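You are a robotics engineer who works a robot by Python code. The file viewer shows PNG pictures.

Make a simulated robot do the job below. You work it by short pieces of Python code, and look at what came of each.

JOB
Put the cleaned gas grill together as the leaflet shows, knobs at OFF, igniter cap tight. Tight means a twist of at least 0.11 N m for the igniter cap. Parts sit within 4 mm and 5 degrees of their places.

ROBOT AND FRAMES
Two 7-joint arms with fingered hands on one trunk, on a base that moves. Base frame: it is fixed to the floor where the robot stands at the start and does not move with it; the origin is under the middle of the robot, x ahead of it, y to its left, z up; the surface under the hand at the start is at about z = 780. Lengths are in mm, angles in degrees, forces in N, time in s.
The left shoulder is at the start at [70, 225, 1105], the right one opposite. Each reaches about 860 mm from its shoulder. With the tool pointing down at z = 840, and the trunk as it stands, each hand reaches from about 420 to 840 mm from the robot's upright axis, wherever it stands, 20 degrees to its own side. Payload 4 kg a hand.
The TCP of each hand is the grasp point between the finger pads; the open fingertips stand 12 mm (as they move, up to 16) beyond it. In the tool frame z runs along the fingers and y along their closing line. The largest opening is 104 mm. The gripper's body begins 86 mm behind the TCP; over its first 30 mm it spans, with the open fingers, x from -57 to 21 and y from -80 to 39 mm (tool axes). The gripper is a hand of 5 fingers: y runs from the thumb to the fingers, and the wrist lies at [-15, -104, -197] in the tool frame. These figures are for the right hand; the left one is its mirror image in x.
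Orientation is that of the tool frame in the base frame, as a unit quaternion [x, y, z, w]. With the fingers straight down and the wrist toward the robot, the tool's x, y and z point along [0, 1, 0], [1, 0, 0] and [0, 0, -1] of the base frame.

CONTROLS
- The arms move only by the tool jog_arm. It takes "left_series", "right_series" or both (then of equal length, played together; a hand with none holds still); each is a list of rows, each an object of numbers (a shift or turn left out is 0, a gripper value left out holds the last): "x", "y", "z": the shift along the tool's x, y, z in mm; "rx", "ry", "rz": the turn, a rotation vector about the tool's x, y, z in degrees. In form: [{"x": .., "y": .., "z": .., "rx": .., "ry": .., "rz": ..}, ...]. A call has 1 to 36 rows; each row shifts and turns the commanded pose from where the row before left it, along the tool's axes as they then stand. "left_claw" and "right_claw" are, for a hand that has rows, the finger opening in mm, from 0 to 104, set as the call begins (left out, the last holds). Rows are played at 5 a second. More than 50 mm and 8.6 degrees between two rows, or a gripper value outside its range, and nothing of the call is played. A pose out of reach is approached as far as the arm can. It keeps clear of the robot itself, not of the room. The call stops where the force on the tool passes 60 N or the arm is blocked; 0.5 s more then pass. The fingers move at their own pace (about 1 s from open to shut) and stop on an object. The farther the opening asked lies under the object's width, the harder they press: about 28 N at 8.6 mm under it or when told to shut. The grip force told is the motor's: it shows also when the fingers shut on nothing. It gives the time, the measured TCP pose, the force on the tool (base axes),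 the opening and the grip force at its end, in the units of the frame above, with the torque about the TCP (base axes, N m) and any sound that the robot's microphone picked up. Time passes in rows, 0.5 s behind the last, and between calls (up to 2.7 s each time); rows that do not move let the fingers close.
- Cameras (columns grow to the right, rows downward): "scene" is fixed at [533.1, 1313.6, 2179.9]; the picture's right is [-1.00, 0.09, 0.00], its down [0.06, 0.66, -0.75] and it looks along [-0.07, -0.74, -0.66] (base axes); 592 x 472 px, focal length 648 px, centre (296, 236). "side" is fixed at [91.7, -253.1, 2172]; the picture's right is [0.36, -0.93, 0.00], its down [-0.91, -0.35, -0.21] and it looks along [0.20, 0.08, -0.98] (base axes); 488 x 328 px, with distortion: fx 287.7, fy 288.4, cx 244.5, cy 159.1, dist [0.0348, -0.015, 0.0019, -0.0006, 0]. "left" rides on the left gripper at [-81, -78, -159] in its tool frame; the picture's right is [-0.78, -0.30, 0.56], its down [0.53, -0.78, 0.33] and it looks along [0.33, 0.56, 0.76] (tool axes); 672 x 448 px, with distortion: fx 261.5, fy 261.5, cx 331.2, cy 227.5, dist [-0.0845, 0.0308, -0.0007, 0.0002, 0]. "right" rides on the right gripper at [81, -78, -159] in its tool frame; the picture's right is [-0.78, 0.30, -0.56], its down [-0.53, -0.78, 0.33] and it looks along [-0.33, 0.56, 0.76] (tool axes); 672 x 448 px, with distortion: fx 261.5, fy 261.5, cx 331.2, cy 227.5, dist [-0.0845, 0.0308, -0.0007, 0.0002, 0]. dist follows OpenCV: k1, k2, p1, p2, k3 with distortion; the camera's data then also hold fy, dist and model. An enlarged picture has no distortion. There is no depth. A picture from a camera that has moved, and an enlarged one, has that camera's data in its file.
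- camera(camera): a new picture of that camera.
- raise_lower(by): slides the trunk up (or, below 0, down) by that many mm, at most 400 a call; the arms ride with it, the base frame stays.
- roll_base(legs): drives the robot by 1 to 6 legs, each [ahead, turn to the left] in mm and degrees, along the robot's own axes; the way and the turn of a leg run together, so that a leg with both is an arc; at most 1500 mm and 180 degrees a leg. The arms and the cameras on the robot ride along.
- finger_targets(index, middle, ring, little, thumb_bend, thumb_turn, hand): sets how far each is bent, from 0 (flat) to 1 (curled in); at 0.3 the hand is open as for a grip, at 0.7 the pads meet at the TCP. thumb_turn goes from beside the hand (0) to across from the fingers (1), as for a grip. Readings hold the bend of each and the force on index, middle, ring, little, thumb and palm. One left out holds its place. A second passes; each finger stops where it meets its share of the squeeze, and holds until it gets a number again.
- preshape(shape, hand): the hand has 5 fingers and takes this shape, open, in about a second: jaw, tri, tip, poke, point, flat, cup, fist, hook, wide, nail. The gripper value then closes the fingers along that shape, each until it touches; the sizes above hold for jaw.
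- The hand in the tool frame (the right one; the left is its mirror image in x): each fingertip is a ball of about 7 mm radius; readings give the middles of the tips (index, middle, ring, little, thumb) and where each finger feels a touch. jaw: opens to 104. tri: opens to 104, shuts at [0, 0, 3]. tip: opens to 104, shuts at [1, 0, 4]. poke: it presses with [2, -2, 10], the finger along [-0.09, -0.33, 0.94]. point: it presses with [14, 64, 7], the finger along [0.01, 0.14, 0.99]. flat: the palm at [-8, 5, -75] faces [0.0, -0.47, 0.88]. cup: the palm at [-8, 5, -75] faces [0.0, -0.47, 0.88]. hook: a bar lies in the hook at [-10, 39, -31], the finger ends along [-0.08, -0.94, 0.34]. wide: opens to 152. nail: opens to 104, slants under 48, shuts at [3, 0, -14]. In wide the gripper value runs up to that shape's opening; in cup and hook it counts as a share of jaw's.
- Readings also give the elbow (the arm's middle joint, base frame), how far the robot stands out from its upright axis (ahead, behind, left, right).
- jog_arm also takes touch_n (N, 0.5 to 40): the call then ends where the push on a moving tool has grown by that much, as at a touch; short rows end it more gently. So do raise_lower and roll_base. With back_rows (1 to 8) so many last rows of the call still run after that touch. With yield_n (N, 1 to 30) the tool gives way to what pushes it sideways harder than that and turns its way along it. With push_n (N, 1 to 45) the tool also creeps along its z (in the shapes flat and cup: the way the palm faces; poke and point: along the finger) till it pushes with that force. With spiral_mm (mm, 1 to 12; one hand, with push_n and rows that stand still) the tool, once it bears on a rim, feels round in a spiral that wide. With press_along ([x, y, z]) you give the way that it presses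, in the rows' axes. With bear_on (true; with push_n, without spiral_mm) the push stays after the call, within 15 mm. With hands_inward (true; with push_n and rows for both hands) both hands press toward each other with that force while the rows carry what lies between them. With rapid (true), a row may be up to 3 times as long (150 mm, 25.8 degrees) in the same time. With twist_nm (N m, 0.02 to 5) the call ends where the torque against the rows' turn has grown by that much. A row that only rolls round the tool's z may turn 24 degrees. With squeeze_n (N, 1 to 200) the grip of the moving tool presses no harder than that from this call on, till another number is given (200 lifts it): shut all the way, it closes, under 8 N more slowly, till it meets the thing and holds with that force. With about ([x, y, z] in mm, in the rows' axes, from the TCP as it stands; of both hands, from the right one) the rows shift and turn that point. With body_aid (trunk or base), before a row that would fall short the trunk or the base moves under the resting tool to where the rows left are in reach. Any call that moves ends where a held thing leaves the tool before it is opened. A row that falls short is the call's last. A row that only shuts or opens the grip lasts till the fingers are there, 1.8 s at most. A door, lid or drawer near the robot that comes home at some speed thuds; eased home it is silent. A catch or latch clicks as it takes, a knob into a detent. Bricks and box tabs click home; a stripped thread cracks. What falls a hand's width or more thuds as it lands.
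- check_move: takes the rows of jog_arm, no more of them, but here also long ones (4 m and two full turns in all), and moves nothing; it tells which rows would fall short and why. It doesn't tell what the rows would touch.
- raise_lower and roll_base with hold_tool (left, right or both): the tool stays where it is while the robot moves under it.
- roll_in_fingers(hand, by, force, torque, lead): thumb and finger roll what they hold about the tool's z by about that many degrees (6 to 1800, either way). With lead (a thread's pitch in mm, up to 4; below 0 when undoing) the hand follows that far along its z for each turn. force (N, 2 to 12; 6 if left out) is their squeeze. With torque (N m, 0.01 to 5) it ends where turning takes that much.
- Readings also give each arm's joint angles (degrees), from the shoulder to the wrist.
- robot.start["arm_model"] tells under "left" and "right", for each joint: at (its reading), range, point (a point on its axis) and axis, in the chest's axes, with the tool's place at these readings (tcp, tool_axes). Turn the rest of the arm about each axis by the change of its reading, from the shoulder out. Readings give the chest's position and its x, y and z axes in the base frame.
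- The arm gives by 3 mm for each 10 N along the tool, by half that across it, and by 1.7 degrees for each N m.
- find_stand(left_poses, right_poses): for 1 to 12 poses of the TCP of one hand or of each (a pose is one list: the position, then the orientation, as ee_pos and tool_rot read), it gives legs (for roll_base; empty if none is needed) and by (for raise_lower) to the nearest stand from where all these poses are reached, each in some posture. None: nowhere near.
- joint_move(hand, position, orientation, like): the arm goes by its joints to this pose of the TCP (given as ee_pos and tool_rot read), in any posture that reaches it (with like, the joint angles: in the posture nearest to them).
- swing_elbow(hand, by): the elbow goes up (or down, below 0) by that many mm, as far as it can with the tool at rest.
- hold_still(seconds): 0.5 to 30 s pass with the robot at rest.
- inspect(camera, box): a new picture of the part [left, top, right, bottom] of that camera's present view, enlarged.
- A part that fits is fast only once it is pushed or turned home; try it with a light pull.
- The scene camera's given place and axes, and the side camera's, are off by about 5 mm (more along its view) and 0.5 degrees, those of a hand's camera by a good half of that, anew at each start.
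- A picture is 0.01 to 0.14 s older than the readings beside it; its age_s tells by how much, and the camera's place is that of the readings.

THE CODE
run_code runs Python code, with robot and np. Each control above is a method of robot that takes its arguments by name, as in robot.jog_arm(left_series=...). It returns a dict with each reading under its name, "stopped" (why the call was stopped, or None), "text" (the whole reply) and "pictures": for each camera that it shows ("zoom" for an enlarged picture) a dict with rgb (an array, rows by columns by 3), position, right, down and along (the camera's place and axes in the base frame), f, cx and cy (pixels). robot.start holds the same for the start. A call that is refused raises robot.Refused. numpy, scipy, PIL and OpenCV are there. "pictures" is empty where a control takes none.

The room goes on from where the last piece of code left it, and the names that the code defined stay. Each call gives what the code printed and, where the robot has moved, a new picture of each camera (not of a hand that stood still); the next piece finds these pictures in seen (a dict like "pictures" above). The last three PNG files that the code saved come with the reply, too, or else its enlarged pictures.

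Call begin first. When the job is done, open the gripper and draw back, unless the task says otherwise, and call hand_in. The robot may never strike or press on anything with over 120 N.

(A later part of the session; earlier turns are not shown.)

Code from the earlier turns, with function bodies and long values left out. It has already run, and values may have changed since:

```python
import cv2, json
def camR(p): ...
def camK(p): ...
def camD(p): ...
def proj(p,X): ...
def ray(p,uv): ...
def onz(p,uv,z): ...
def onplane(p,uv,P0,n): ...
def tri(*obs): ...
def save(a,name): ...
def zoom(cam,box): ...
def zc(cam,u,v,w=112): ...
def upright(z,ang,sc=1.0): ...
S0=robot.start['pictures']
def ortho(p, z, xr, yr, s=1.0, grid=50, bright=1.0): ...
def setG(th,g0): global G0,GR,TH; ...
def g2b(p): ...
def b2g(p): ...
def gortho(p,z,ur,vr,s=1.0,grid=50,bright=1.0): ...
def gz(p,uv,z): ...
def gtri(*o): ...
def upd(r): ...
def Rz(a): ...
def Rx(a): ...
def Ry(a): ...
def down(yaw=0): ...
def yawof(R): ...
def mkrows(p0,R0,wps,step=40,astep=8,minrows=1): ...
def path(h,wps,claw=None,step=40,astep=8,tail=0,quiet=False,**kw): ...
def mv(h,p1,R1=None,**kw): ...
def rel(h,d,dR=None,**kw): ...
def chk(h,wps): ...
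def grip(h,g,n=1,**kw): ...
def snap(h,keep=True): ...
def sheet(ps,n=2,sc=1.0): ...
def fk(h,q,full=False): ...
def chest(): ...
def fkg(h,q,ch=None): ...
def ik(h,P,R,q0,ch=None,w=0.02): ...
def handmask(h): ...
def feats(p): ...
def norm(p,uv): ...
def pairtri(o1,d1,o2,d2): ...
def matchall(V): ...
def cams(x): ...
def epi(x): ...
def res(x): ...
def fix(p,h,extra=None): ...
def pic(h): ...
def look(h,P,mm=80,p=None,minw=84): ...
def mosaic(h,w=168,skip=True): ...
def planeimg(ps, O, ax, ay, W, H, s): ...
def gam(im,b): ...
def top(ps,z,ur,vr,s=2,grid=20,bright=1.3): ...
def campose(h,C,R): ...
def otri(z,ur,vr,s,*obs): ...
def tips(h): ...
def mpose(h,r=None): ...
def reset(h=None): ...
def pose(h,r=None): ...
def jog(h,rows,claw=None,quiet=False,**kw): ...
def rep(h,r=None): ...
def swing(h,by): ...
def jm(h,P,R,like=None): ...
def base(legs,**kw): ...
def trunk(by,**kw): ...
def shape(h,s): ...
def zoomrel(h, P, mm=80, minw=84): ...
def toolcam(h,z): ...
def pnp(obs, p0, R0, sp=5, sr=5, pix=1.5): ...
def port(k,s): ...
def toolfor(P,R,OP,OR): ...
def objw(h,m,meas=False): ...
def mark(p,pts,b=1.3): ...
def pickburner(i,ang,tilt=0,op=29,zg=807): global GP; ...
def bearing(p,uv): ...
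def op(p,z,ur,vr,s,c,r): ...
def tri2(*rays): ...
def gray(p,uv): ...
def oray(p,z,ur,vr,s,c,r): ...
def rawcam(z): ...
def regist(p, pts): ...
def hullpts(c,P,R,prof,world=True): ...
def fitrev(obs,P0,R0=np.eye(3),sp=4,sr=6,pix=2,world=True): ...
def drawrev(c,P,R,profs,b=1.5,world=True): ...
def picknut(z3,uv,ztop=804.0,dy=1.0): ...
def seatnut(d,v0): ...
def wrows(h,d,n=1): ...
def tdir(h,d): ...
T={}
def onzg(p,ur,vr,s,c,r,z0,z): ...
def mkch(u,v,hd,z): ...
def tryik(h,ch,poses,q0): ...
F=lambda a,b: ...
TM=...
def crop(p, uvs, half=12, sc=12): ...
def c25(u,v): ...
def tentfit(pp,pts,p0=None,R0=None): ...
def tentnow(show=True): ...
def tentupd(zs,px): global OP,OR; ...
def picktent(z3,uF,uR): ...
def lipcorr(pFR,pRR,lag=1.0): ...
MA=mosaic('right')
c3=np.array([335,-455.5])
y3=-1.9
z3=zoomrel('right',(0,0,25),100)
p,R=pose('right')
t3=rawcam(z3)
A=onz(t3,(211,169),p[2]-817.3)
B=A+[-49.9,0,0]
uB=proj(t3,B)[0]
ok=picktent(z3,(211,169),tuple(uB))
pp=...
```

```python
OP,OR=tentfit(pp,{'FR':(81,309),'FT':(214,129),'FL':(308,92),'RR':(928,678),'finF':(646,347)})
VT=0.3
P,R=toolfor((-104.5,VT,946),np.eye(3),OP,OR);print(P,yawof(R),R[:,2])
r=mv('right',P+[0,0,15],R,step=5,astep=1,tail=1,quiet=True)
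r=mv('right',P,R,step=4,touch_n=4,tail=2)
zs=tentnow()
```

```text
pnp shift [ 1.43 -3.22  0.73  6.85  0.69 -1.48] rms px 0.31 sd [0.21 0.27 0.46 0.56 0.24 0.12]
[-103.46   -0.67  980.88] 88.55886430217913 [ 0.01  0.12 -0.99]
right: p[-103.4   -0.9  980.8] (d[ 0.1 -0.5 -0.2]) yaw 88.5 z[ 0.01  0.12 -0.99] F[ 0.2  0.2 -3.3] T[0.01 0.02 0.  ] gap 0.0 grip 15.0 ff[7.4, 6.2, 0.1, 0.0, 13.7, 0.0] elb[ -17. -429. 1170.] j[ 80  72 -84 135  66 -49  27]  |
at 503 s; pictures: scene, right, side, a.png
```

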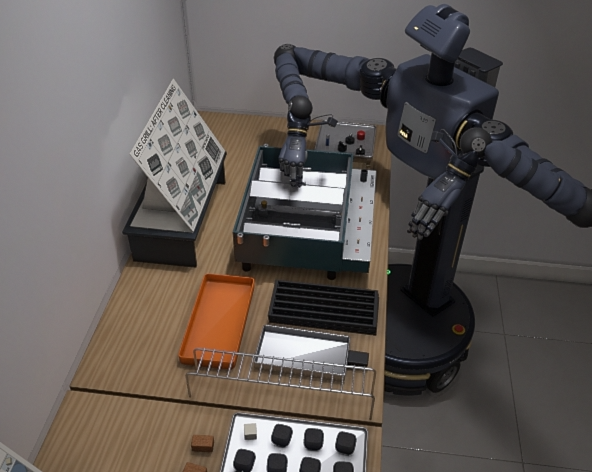

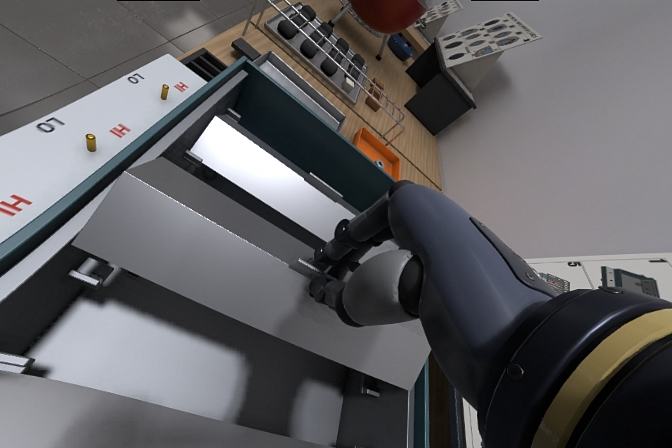

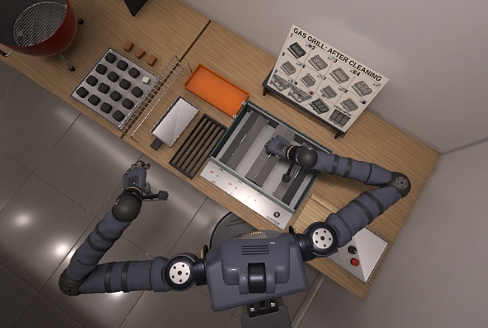

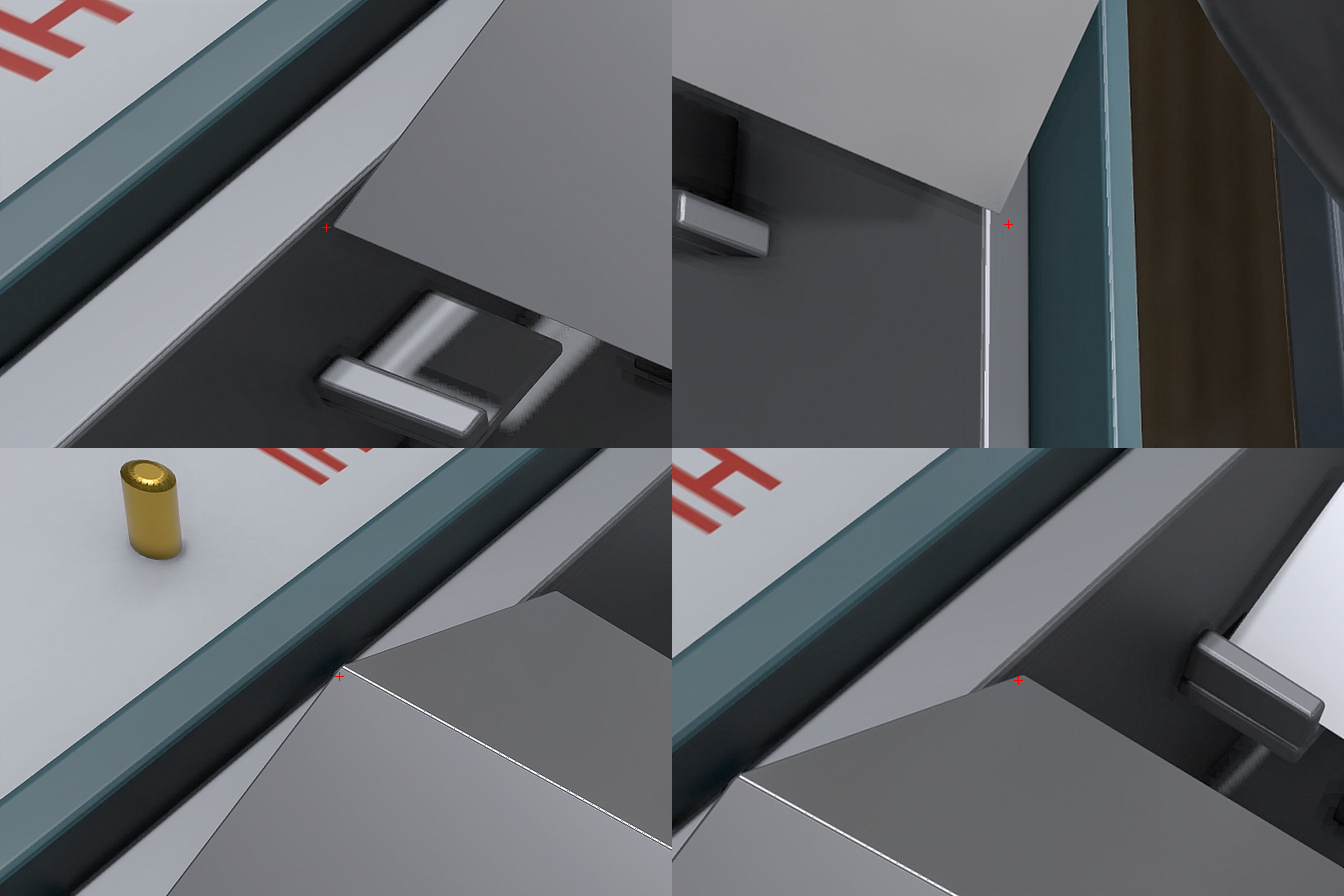

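```python
tentupd(zs,[(334,226),(1000,213),(343,666),(1024,676)])
P,R=toolfor((-104.7,VT,944),np.eye(3),OP,OR);print(P,yawof(R),R[:,2])
r=mv('right',P,R,astep=0.5,tail=1,quiet=True)
r=mv('right',P-[0,0,37],R,step=2.5,touch_n=4,tail=2)
zs=tentnow()
```

```text
pnp shift [ 0.05 -0.48 -0.3  -0.03  0.47 -0.19] rms px 2.78 sd [0.23 0.17 0.29 0.35 0.22 0.08]
FR [-245.35  -42.5   947.97]
FL [-245.67   40.5   947.95]
RR [ 36.64 -41.41 945.95]
RL [ 36.32  41.59 945.92]
[-103.86   -0.14  978.65] 88.36763974235532 [ 0.02  0.12 -0.99]
right: p[-103.6   -0.1  941.4] (d[ 0.8  0.1 -0.8]) yaw 88.4 z[ 0.02  0.12 -0.99] F[-0.   0.6 -2.7] T[ 0.01 -0.01  0.01] gap 0.0 grip 14.8 ff[7.6, 6.2, 0.0, 0.0, 14.0, 0.0] elb[ -17. -427. 1156.] j[ 74  71 -87 134  57 -46  29]  |
at 507 s; pictures: scene, right, side, a.png
```

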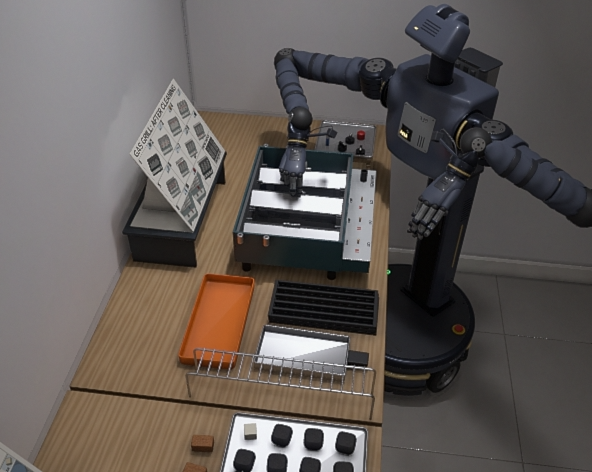

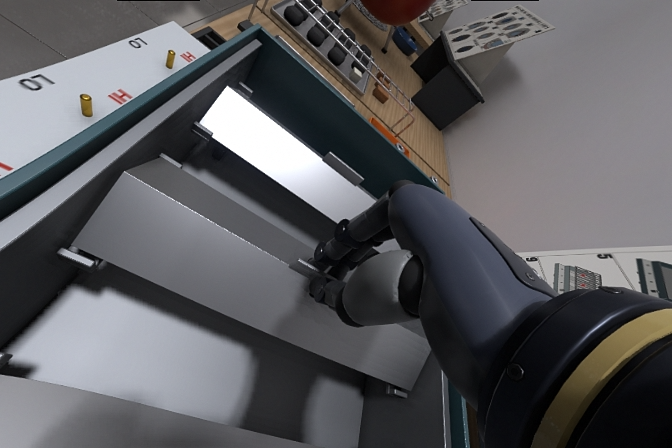

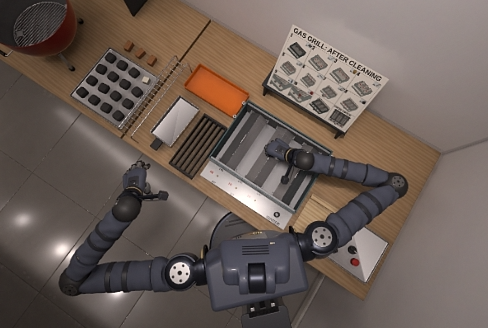

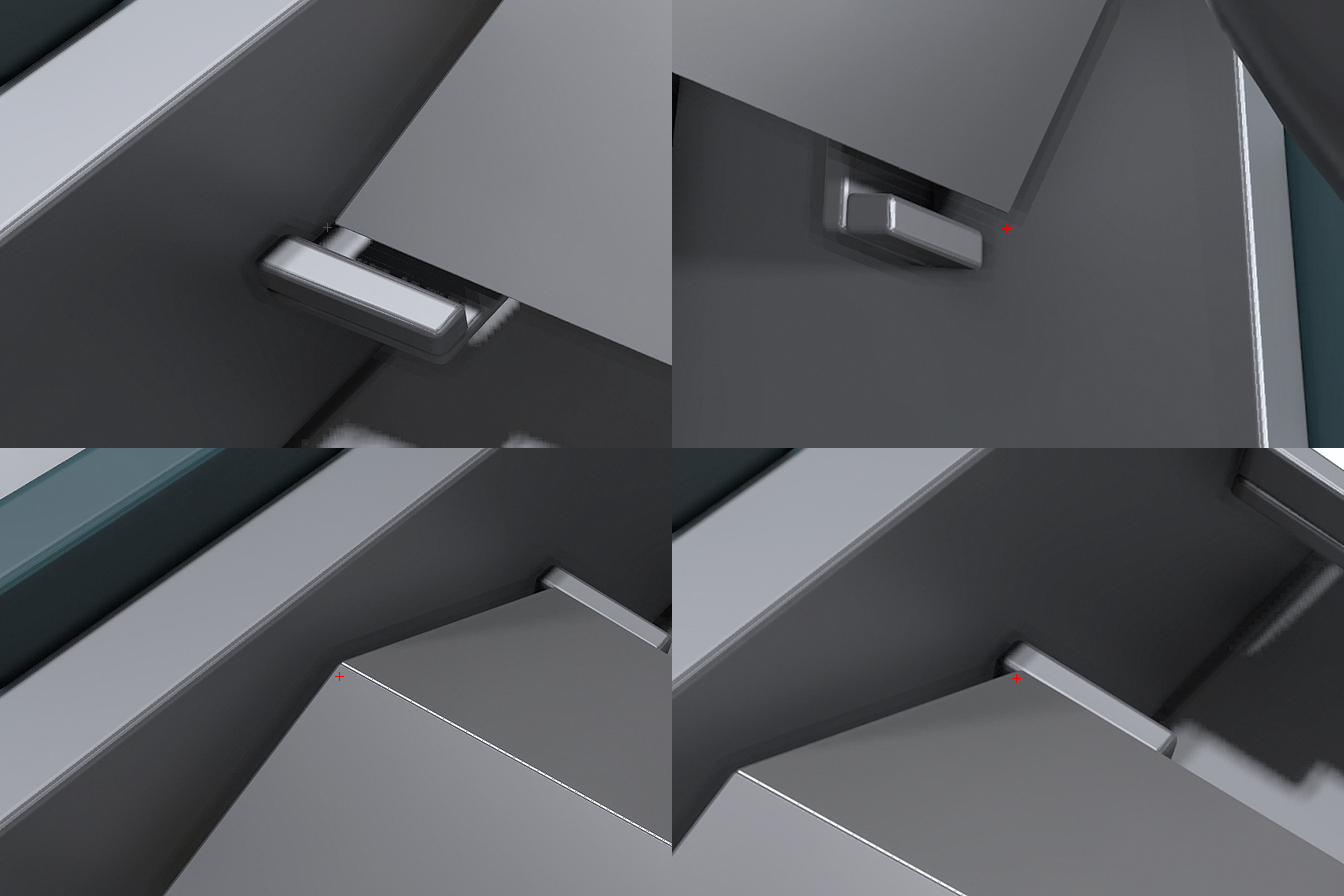

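```python
tentupd(zs,[(335,222),(1010,213),(341,662),(1022,671)])
r=lipcorr((361,287),(936,232))
r=rel('right',(0,0,-21),step=2.5,touch_n=5,tail=2)
cs=[objw('right',TM[k]) for k in('FR','FL','RR','RL')];print(cs)
if max(c[2] for c in cs)<898:
    r=rel('right',(0,0,-2.5),step=1,tail=2)
    r=grip('right',22,n=3,quiet=True)
    r=rel('right',(0,0,25),step=8,quiet=True)
    r=mv('right',(-20,30,1100),down(80),step=25,tail=2)
    MA=mosaic('right');save(top(MA,893,(-270,60),(-100,230),3,20),'b.png');print(b2g(MA[0]['position']))
```

```text
pnp shift [ 0.1  -0.05 -0.04  0.09 -0.15 -0.03] rms px 2.69 sd [0.23 0.17 0.29 0.35 0.22 0.08]
FR [-245.53  -41.29  907.19]
FL [-245.55   41.71  906.99]
RR [ 36.47 -41.2  908.2 ]
RL [ 36.45  41.8  907.99]
[-239.47  -44.36  902.  ] [ 30.64 -43.38 902.  ]
1.4091152613690028 2.21772938842107
right: p[-103.5    1.5  941.1] (d[ 0.6 -0.7 -1.2]) yaw 88.5 z[ 0.02  0.12 -0.99] F[ 0.  -0.5 -4.3] T[-0.02  0.01 -0.01] gap 0.0 grip 15.5 ff[7.6, 6.3, 0.0, 0.0, 14.0, 0.0] elb[ -11. -424. 1152.] j[ 74  71 -87 134  57 -46  30]  | 
right: p[-103.     2.2  932.8] (d[0. 0. 0.]) yaw 88.5 z[ 0.03  0.12 -0.99] F[-1.1 -0.6 -2.9] T[ 0.04  0.04 -0.01] gap 0.0 grip 14.8 ff[7.5, 6.5, 0.0, 0.0, 13.8, 0.0] elb[ -15. -424. 1149.] j[ 73  71 -87 134  55 -45  30] | STOP: stopped in row 6 (right hand): the force on the tool changed by as much as was asked; the commanded pose now lies on the row's line, as far along as the tool got | stopped in row 6 (right hand): the force on the tool changed by as much as was asked; the commanded pose now lies on the row's line, as far along as the tool got
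[array([-244.72,  -39.19,  898.09]), array([-244.94,   43.81,  898.14]), array([ 37.27, -38.45, 899.83]), array([ 37.05,  44.55, 899.88])]
at 509 s; pictures: scene, right, side
```

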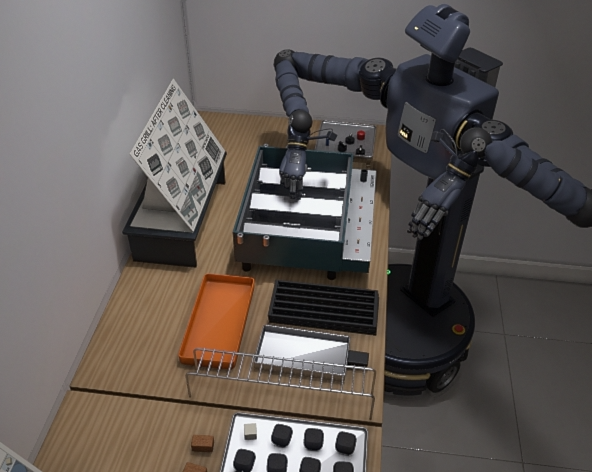

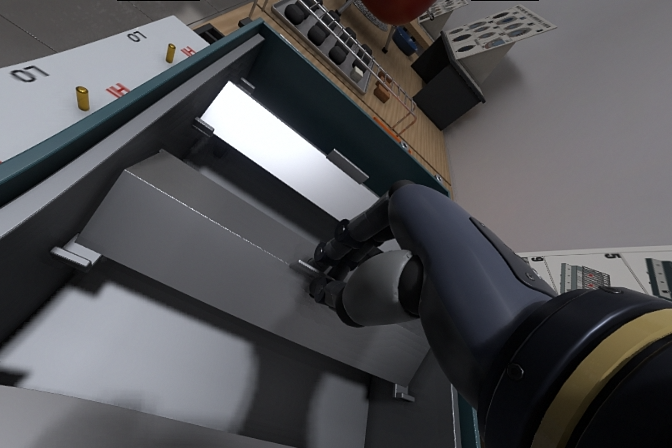

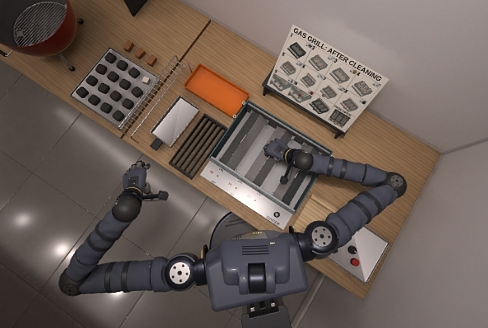

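```python
r=rel('right',(0,-1,2),step=1.5,tail=1,quiet=True)
r=rel('right',(0,-2,0),step=1.5,tail=1)
zs=tentnow()
```

```text
right: p[-103.5   -1.2  934.3] (d[-0.2 -0.7 -1.2]) yaw 88.4 z[ 0.02  0.12 -0.99] F[-0.2  0.7 -2.8] T[ 0.01  0.   -0.02] gap 0.0 grip 14.9 ff[7.6, 6.1, 0.1, 0.0, 13.8, 0.0] elb[ -16. -425. 1152.] j[ 73  71 -87 134  56 -44  30]  |
at 511 s; pictures: scene, right, side, a.png
```

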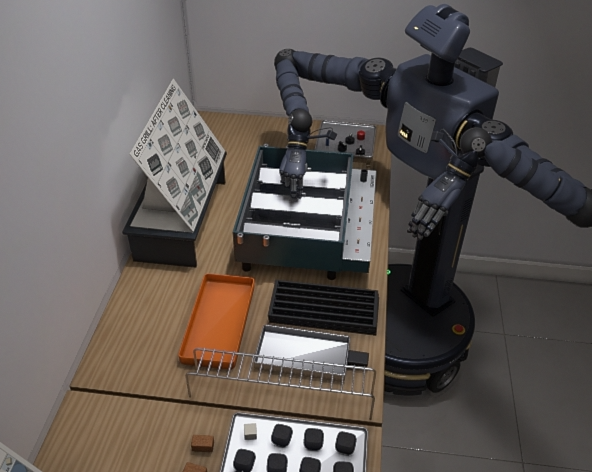

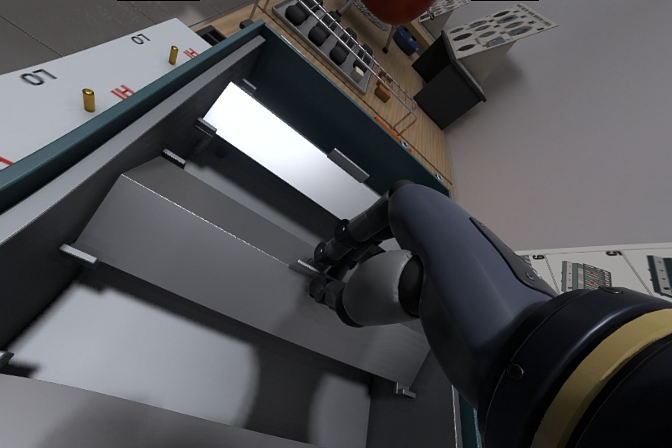

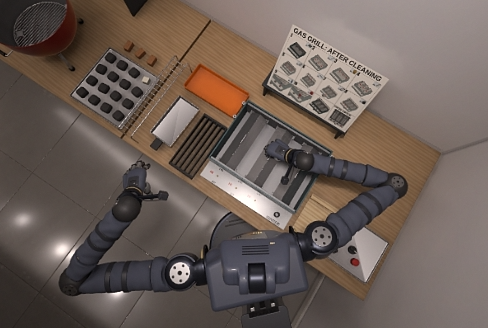

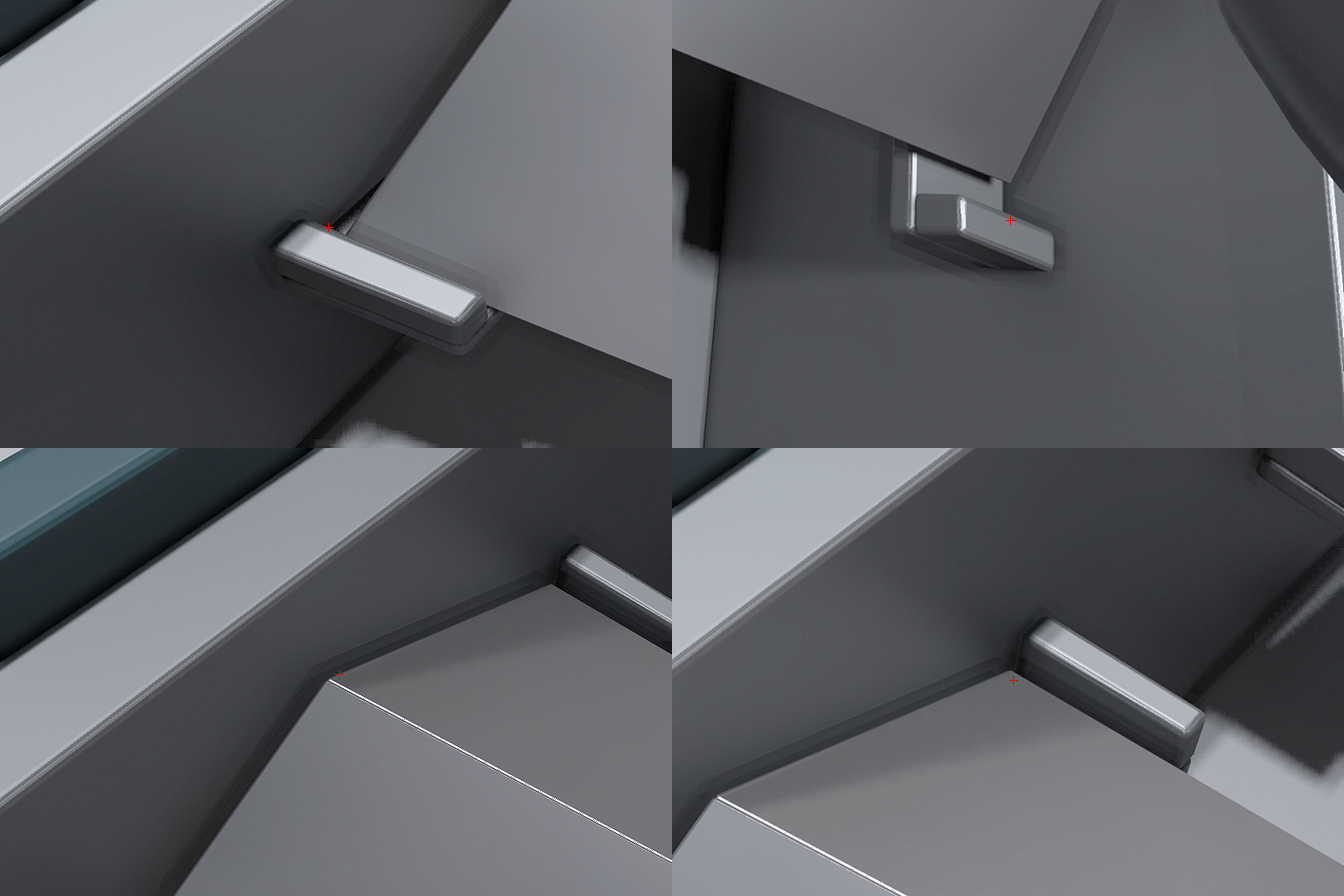

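```python
tentupd(zs,[(343,236),(1008,183),(329,679),(1011,670)])
lFR=gz(zs[0],(381,273),902);lRR=gz(zs[1],(1008-672,233),902);lFL=gz(zs[3],(1117-672,675-448),902);print(lFR,lRR,lFL)
for k in('FR','FL','RR','RL'): print(k,'meas',objw('right',TM[k],1))
```

```text
pnp shift [ 0.8   1.72  1.02 -2.87 -0.45 -0.61] rms px 1.43 sd [0.24 0.17 0.29 0.35 0.22 0.08]
FR [-245.77  -42.03  896.2 ]
FL [-246.79   40.87  900.31]
RR [ 36.19 -38.7  899.1 ]
RL [ 35.17  44.19 903.22]
[-238.64  -45.85  902.  ] [ 31.81 -45.1  902.  ] [-239.06   45.98  902.  ]
FR meas [-246.07  -42.71  895.43]
FL meas [-247.04   40.18  899.52]
RR meas [ 35.91 -39.51 897.43]
RL meas [ 34.94  43.39 901.52]
at 511 s; pictures: none, as the robot has not moved
```

```python
p,R=pose('right');c=objw('right',(0,0,0));dR=Rx(-2.8)@Rz(-0.55)
r=mv('right',c+[0,0,0.5]+dR@(p-c),dR@R,astep=0.7,tail=1)
r=rel('right',(0,0,-12),step=2,touch_n=6,tail=2)
cs=[objw('right',TM[k]) for k in('FR','FL','RR','RL')];print(cs)
zs=tentnow()
```

```text
right: p[-103.3    0.8  935.3] (d[0.5 0.7 1.1]) yaw 87.9 z[ 0.02  0.07 -1.  ] F[-0.2  0.1 -3.6] T[ 0.01 -0.03 -0.03] gap 0.0 grip 15.2 ff[7.7, 6.4, 0.0, 0.0, 14.2, 0.0] elb[  -8. -413. 1156.] j[ 74  69 -87 133  58 -49  30]  | 
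right: p[-103.4    2.5  933.2] (d[0. 0. 0.]) yaw 87.9 z[ 0.02  0.07 -1.  ] F[-0.3 -0.5 -2.4] T[ 0.02 -0.02  0.03] gap 0.0 grip 15.3 ff[7.5, 7.3, 0.1, 0.0, 14.4, 0.0] elb[ -12. -418. 1153.] j[ 74  69 -87 133  58 -48  30] | STOP: stopped in row 4 (right hand): the force on the tool changed by as much as was asked; the commanded pose now lies on the row's line, as far along as the tool got | stopped in row 4 (right hand): the force on the tool changed by as much as was asked; the commanded pose now lies on the row's line, as far along as the tool got
[array([-245.86,  -38.8 ,  896.36]), array([-246.13,   44.2 ,  896.51]), array([ 36.11, -37.87, 900.48]), array([ 35.83,  45.13, 900.63])]
at 513 s; pictures: scene, side, a.png
```

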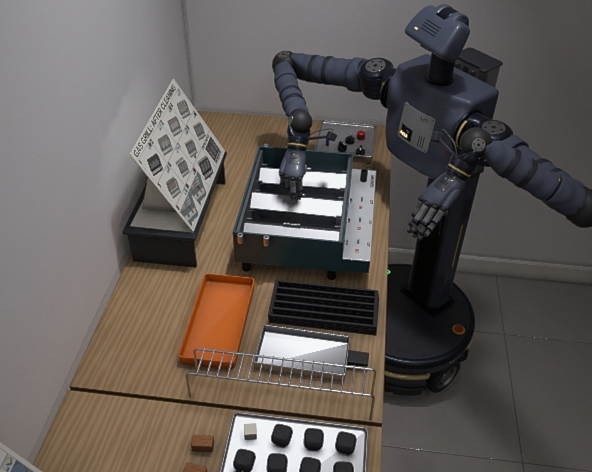

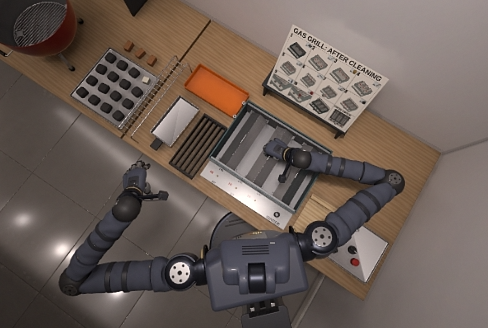

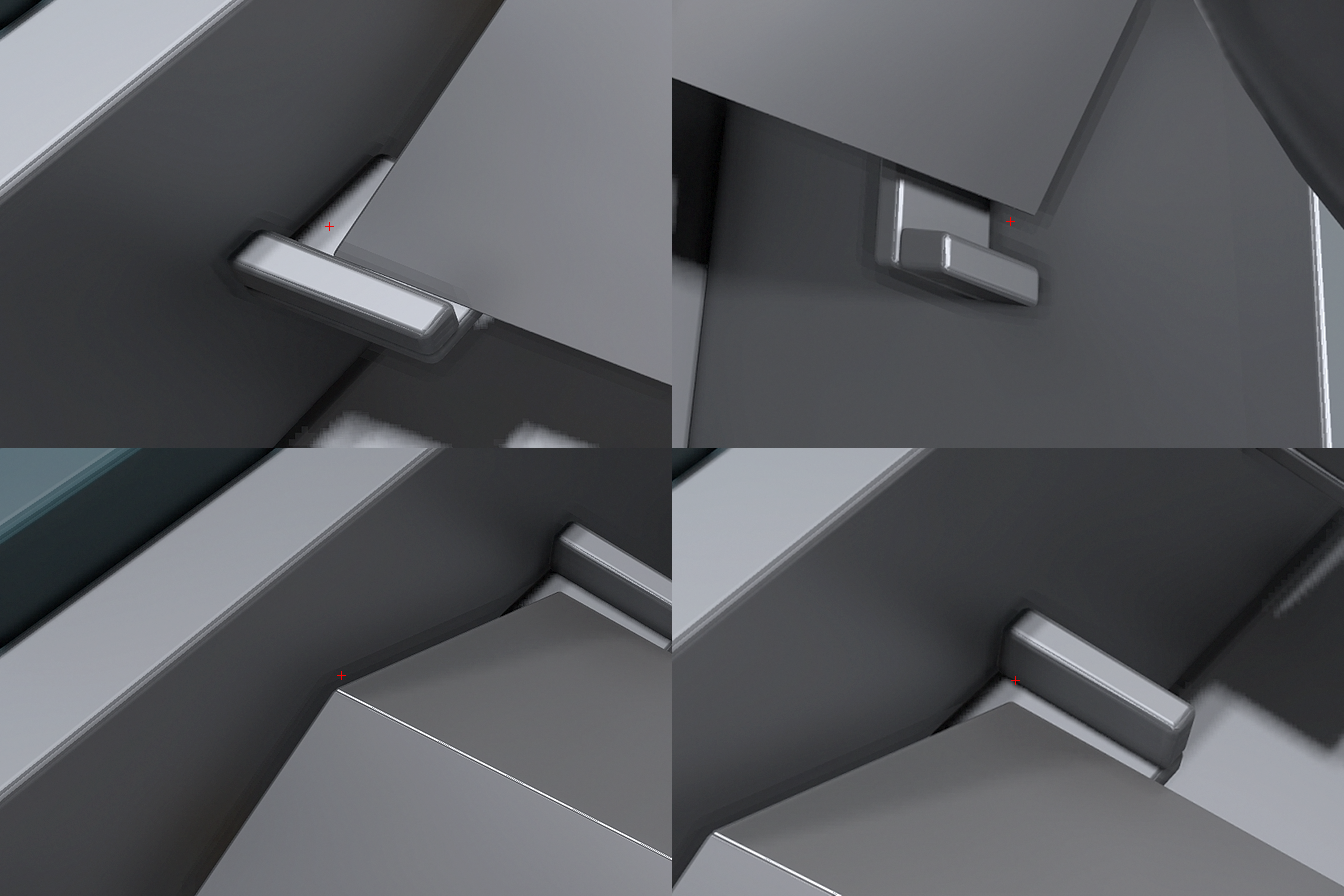

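```python
uv=proj(S0['scene'],g2b((20,30,900)))[0];zs0=zc('scene',uv[0],uv[1],99)
r=rel('right',(0,-2,1),Rz(-1.0),astep=0.4,tail=1)
r=rel('right',(0,0,-10),step=2,touch_n=6,tail=2)
cs=[objw('right',TM[k]) for k in('FR','FL','RR','RL')];print(cs)
zs=tentnow();save(gam(sheet([zs0,zc('scene',uv[0],uv[1],99)]),1.3),'b.png')
```

```text
right: p[-103.2   -0.6  934. ] (d[ 0.2 -1.1 -0.1]) yaw 86.9 z[ 0.02  0.07 -1.  ] F[-0.3  0.4 -3.4] T[ 0.   -0.01  0.02] gap 0.0 grip 14.7 ff[7.4, 6.4, 0.1, 0.1, 14.0, 0.0] elb[ -10. -418. 1153.] j[ 74  69 -86 134  57 -49  31]  | 
right: p[-101.9   -0.8  929.6] (d[0. 0. 0.]) yaw 86.9 z[ 0.02  0.07 -1.  ] F[ 0.5 -0.2 -0.8] T[ 0.06 -0.05  0.05] gap 0.0 grip 14.6 ff[7.3, 8.1, 0.1, 0.1, 14.2, 0.1] elb[ -13. -418. 1152.] j[ 73  69 -87 134  56 -48  31] | STOP: stopped in row 6 (right hand): the force on the tool changed by as much as was asked; the commanded pose now lies on the row's line, as far along as the tool got | stopped in row 6 (right hand): the force on the tool changed by as much as was asked; the commanded pose now lies on the row's line, as far along as the tool got
[array([-245.24,  -39.56,  893.13]), array([-244.  ,   43.43,  893.29]), array([ 36.71, -43.78, 896.51]), array([ 37.94,  39.21, 896.66])]
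at 516 s; pictures: scene, right, side, a.png, b.png
```

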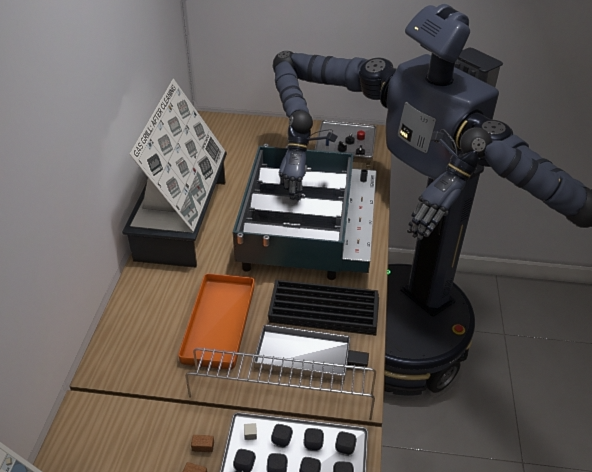

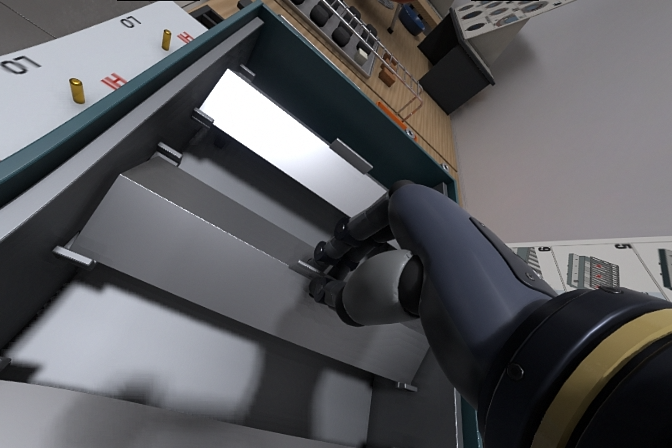

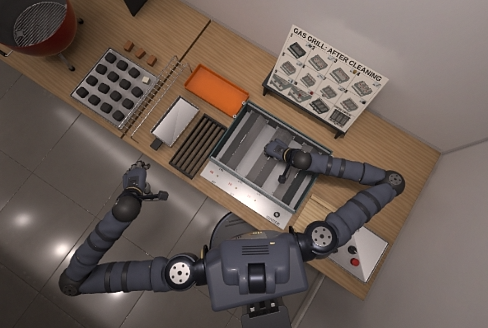

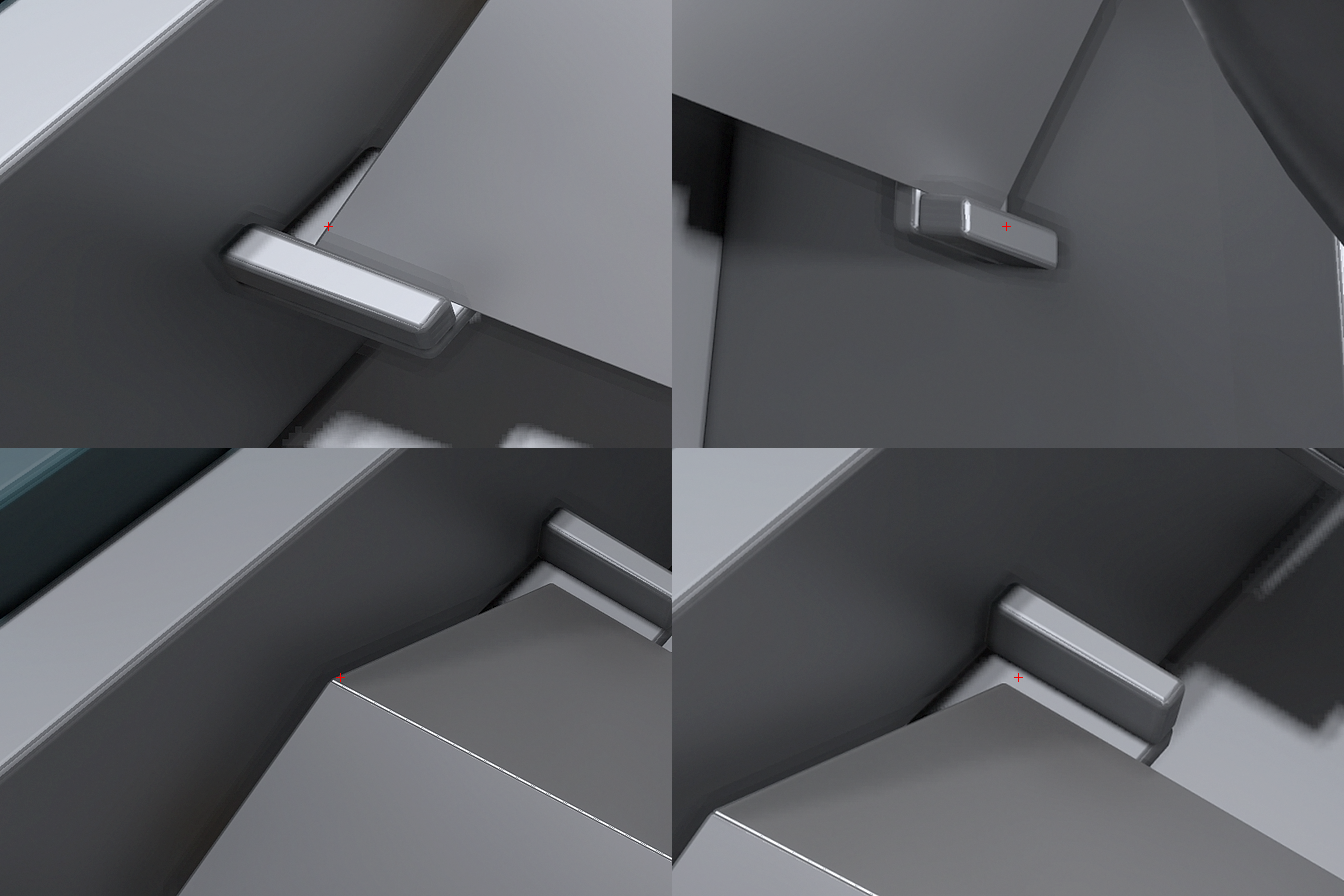

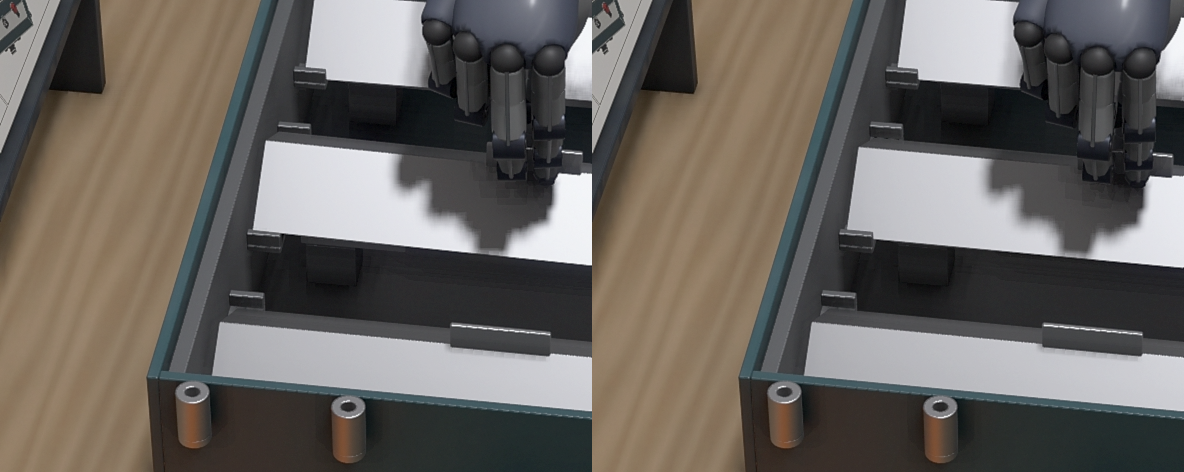

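```python
r=rel('right',(-0.5,0,-2),step=1,tail=2)
r=grip('right',22,n=3,quiet=True)
r=rel('right',(0,0,25),step=8,quiet=True)
r=mv('right',(0,20,1100),down(80),step=25,tail=2)
MA=mosaic('right');save(top(MA,893,(-270,60),(-100,230),3,20),'b.png');print(b2g(MA[0]['position']))
```

```text
right: p[-102.2   -0.7  928.5] (d[0.2 0.1 0.8]) yaw 86.9 z[ 0.02  0.07 -1.  ] F[ 2.  -0.4  4.3] T[ 0.02 -0.04  0.01] gap 0.0 grip 15.4 ff[6.7, 9.9, 0.0, 0.1, 15.4, 0.0] elb[ -13. -418. 1152.] j[ 73  69 -86 134  55 -48  32]  | 
right: p[   0.1   19.8 1100. ] (d[ 0.2 -0.3 -0.1]) yaw 80.0 z[-0.  0. -1.] F[ 0.  -0.1 -1.1] T[-0.03 -0.01  0.01] gap 19.6 grip 0.1 ff[0.0, 0.0, 0.0, 0.0, 0.0, 0.1] elb[   2. -382. 1203.] j[ 93  64 -74 112  89 -71  15]  | 
[ -90.23  -39.83 1259.16]
at 523 s; pictures: scene, right, side, b.png
```

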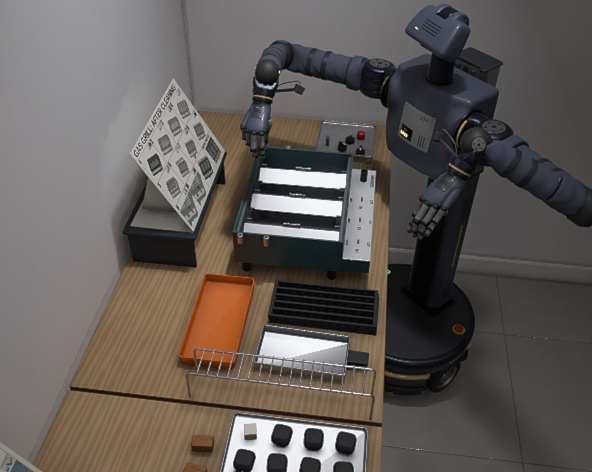

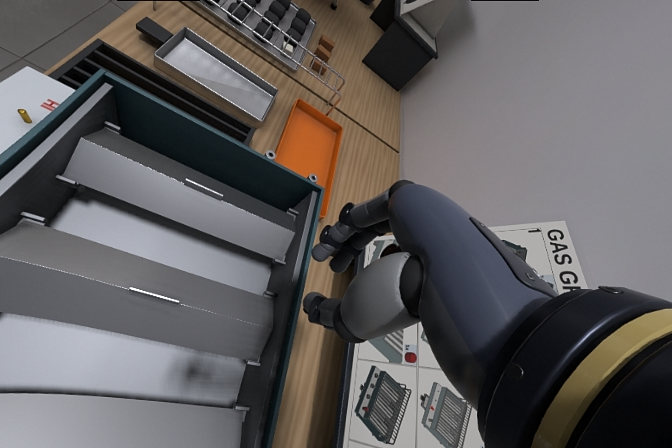

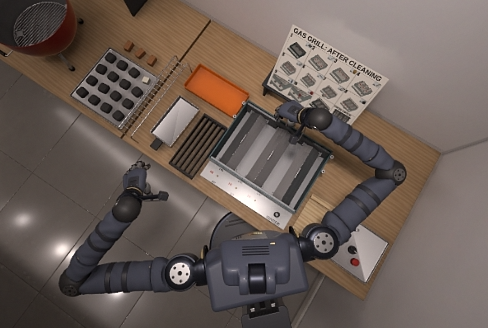

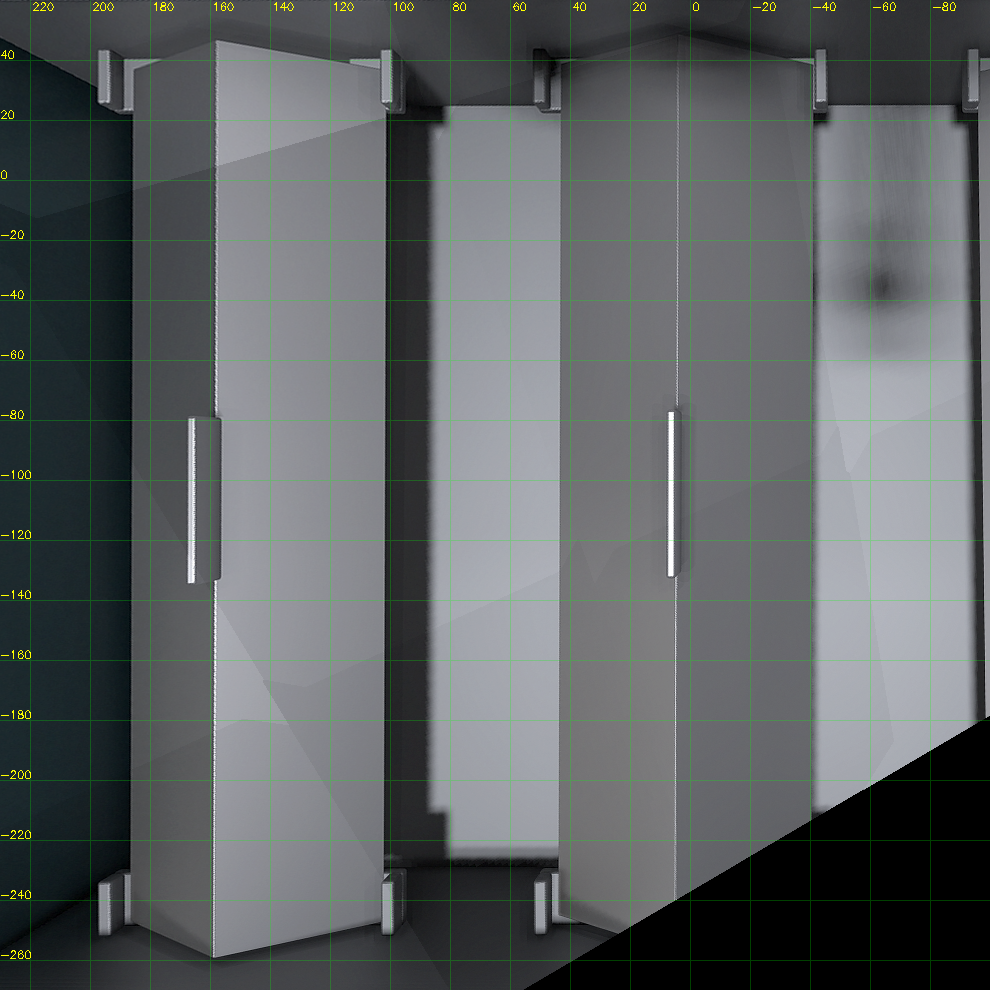

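```python
def heading():
    c,C=chest();return np.degrees(np.arctan2(C[1,0],C[0,0]))
def wrap(a): return (a+180)%360-180
def goto(u,v,hd,reverse=False):
    c,_=chest();d=np.array([u,v])-c[:2];L=float(np.linalg.norm(d))
    h1=np.degrees(np.arctan2(d[1],d[0]))+(180 if reverse else 0)
    for legs in ([[0,float(wrap(h1-heading()))]],[[-L if reverse else L,0]]):
        r=base(legs)
        if r['stopped']: return r
    return base([[0,float(wrap(hd-heading()))]])
r=mv('right',(-70,-40,1130),down(60),quiet=True)
r=goto(-650,60,0);rep('left');rep('right')
```

```text
chest [-526. -187. 1189.] heading 105.2 stopped in leg 1: the robot was blocked (the scanner: something stands in the base's way); the commanded pose is now the measured one
left: p[-927.5  107.3 1130.9] (d[0. 0. 0.]) yaw 105.5 z[-0.   -0.01 -1.  ] F[-0.3 -0.2 -0.3] T[ 0.   -0.05  0.  ] gap 103.9 grip 0.1 ff[0.0, 0.0, 0.0, 0.1, 0.1, 0.0] elb[-1091.  -216.  1197.] j[ 87  84 -52 136  86 -91  51] | STOP: stopped in leg 1: the robot was blocked (the scanner: something stands in the base's way); the commanded pose is now the measured one | stops so far: 1 ; stopped in leg 1: the robot was blocked (the scanner: something stands in the base's way); the commanded pose is now the measured one
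right: p[-425.9  280.6 1128. ] (d[0. 0. 0.]) yaw 119.9 z[-0.  0. -1.] F[-1.  -0.1  0. ] T[-0.01 -0.   -0.01] gap 19.6 grip 0.1 ff[0.1, 0.0, 0.0, 0.0, 0.0, 0.0] elb[ -71.  145. 1221.] j[101  69 -71 133  84 -85  51] | STOP: stopped in leg 1: the robot was blocked (the scanner: something stands in the base's way); the commanded pose is now the measured one | stops so far: 1 ; stopped in leg 1: the robot was blocked (the scanner: something stands in the base's way); the commanded pose is now the measured one
at 532 s; pictures: scene, right, left, side
```

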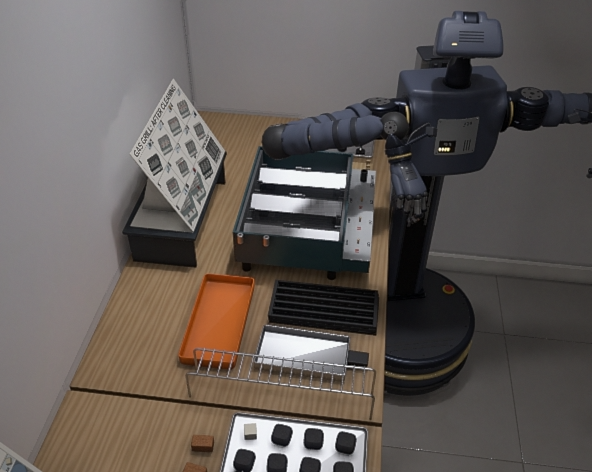

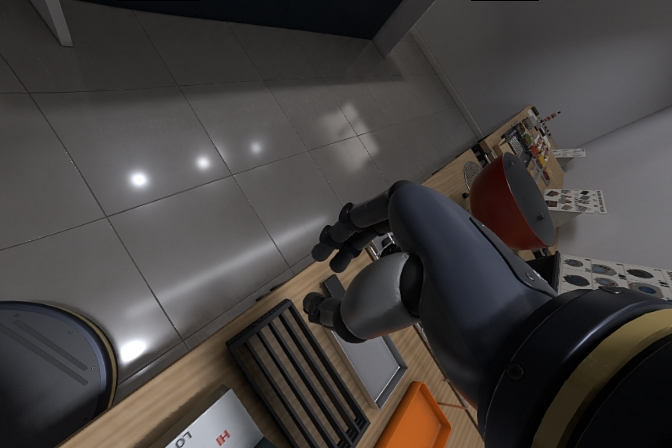

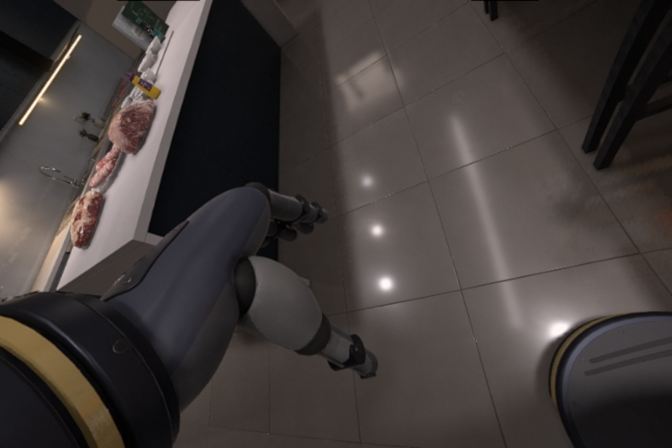

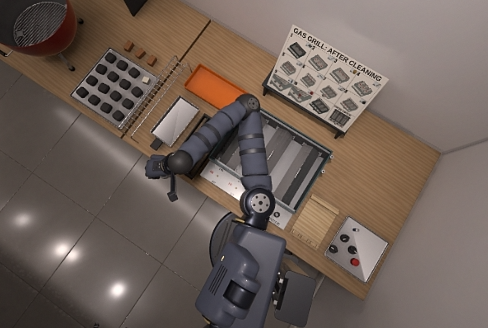

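```python
r=base([[260,0]])
if not r['stopped']: r=base([[0,float(-heading())]])
if not r['stopped']: r=base([[-55,0]])
rep('left');rep('right')
```

```text
chest [-594.   66. 1190.] heading 104.8 None
chest [-595.   68. 1190.] heading 0.0 None
chest [-653.   67. 1188.] heading 0.0 None
left: p[-262.6  376.9 1132. ] (d[0. 0. 0.]) yaw 0.2 z[-0.    0.01 -1.  ] F[-0.6 -0.9  0.3] T[ 0.01 -0.04  0.01] gap 103.9 grip 0.0 ff[0.1, 0.0, 0.1, 0.1, 0.1, 0.0] elb[-531.  617. 1199.] j[ 87  84 -52 136  86 -92  51]  | stops so far: 1
right: p[-228.2 -152.5 1129.2] (d[0. 0. 0.]) yaw 14.7 z[ 0.01  0.   -1.  ] F[-0.2 -0.6 -0.4] T[-0.02 -0.04  0.01] gap 19.6 grip 0.0 ff[0.0, 0.0, 0.1, 0.0, 0.1, 0.0] elb[-447. -459. 1224.] j[101  69 -71 133  84 -85  51]  | stops so far: 1
at 540 s; pictures: scene, right, left, side
```

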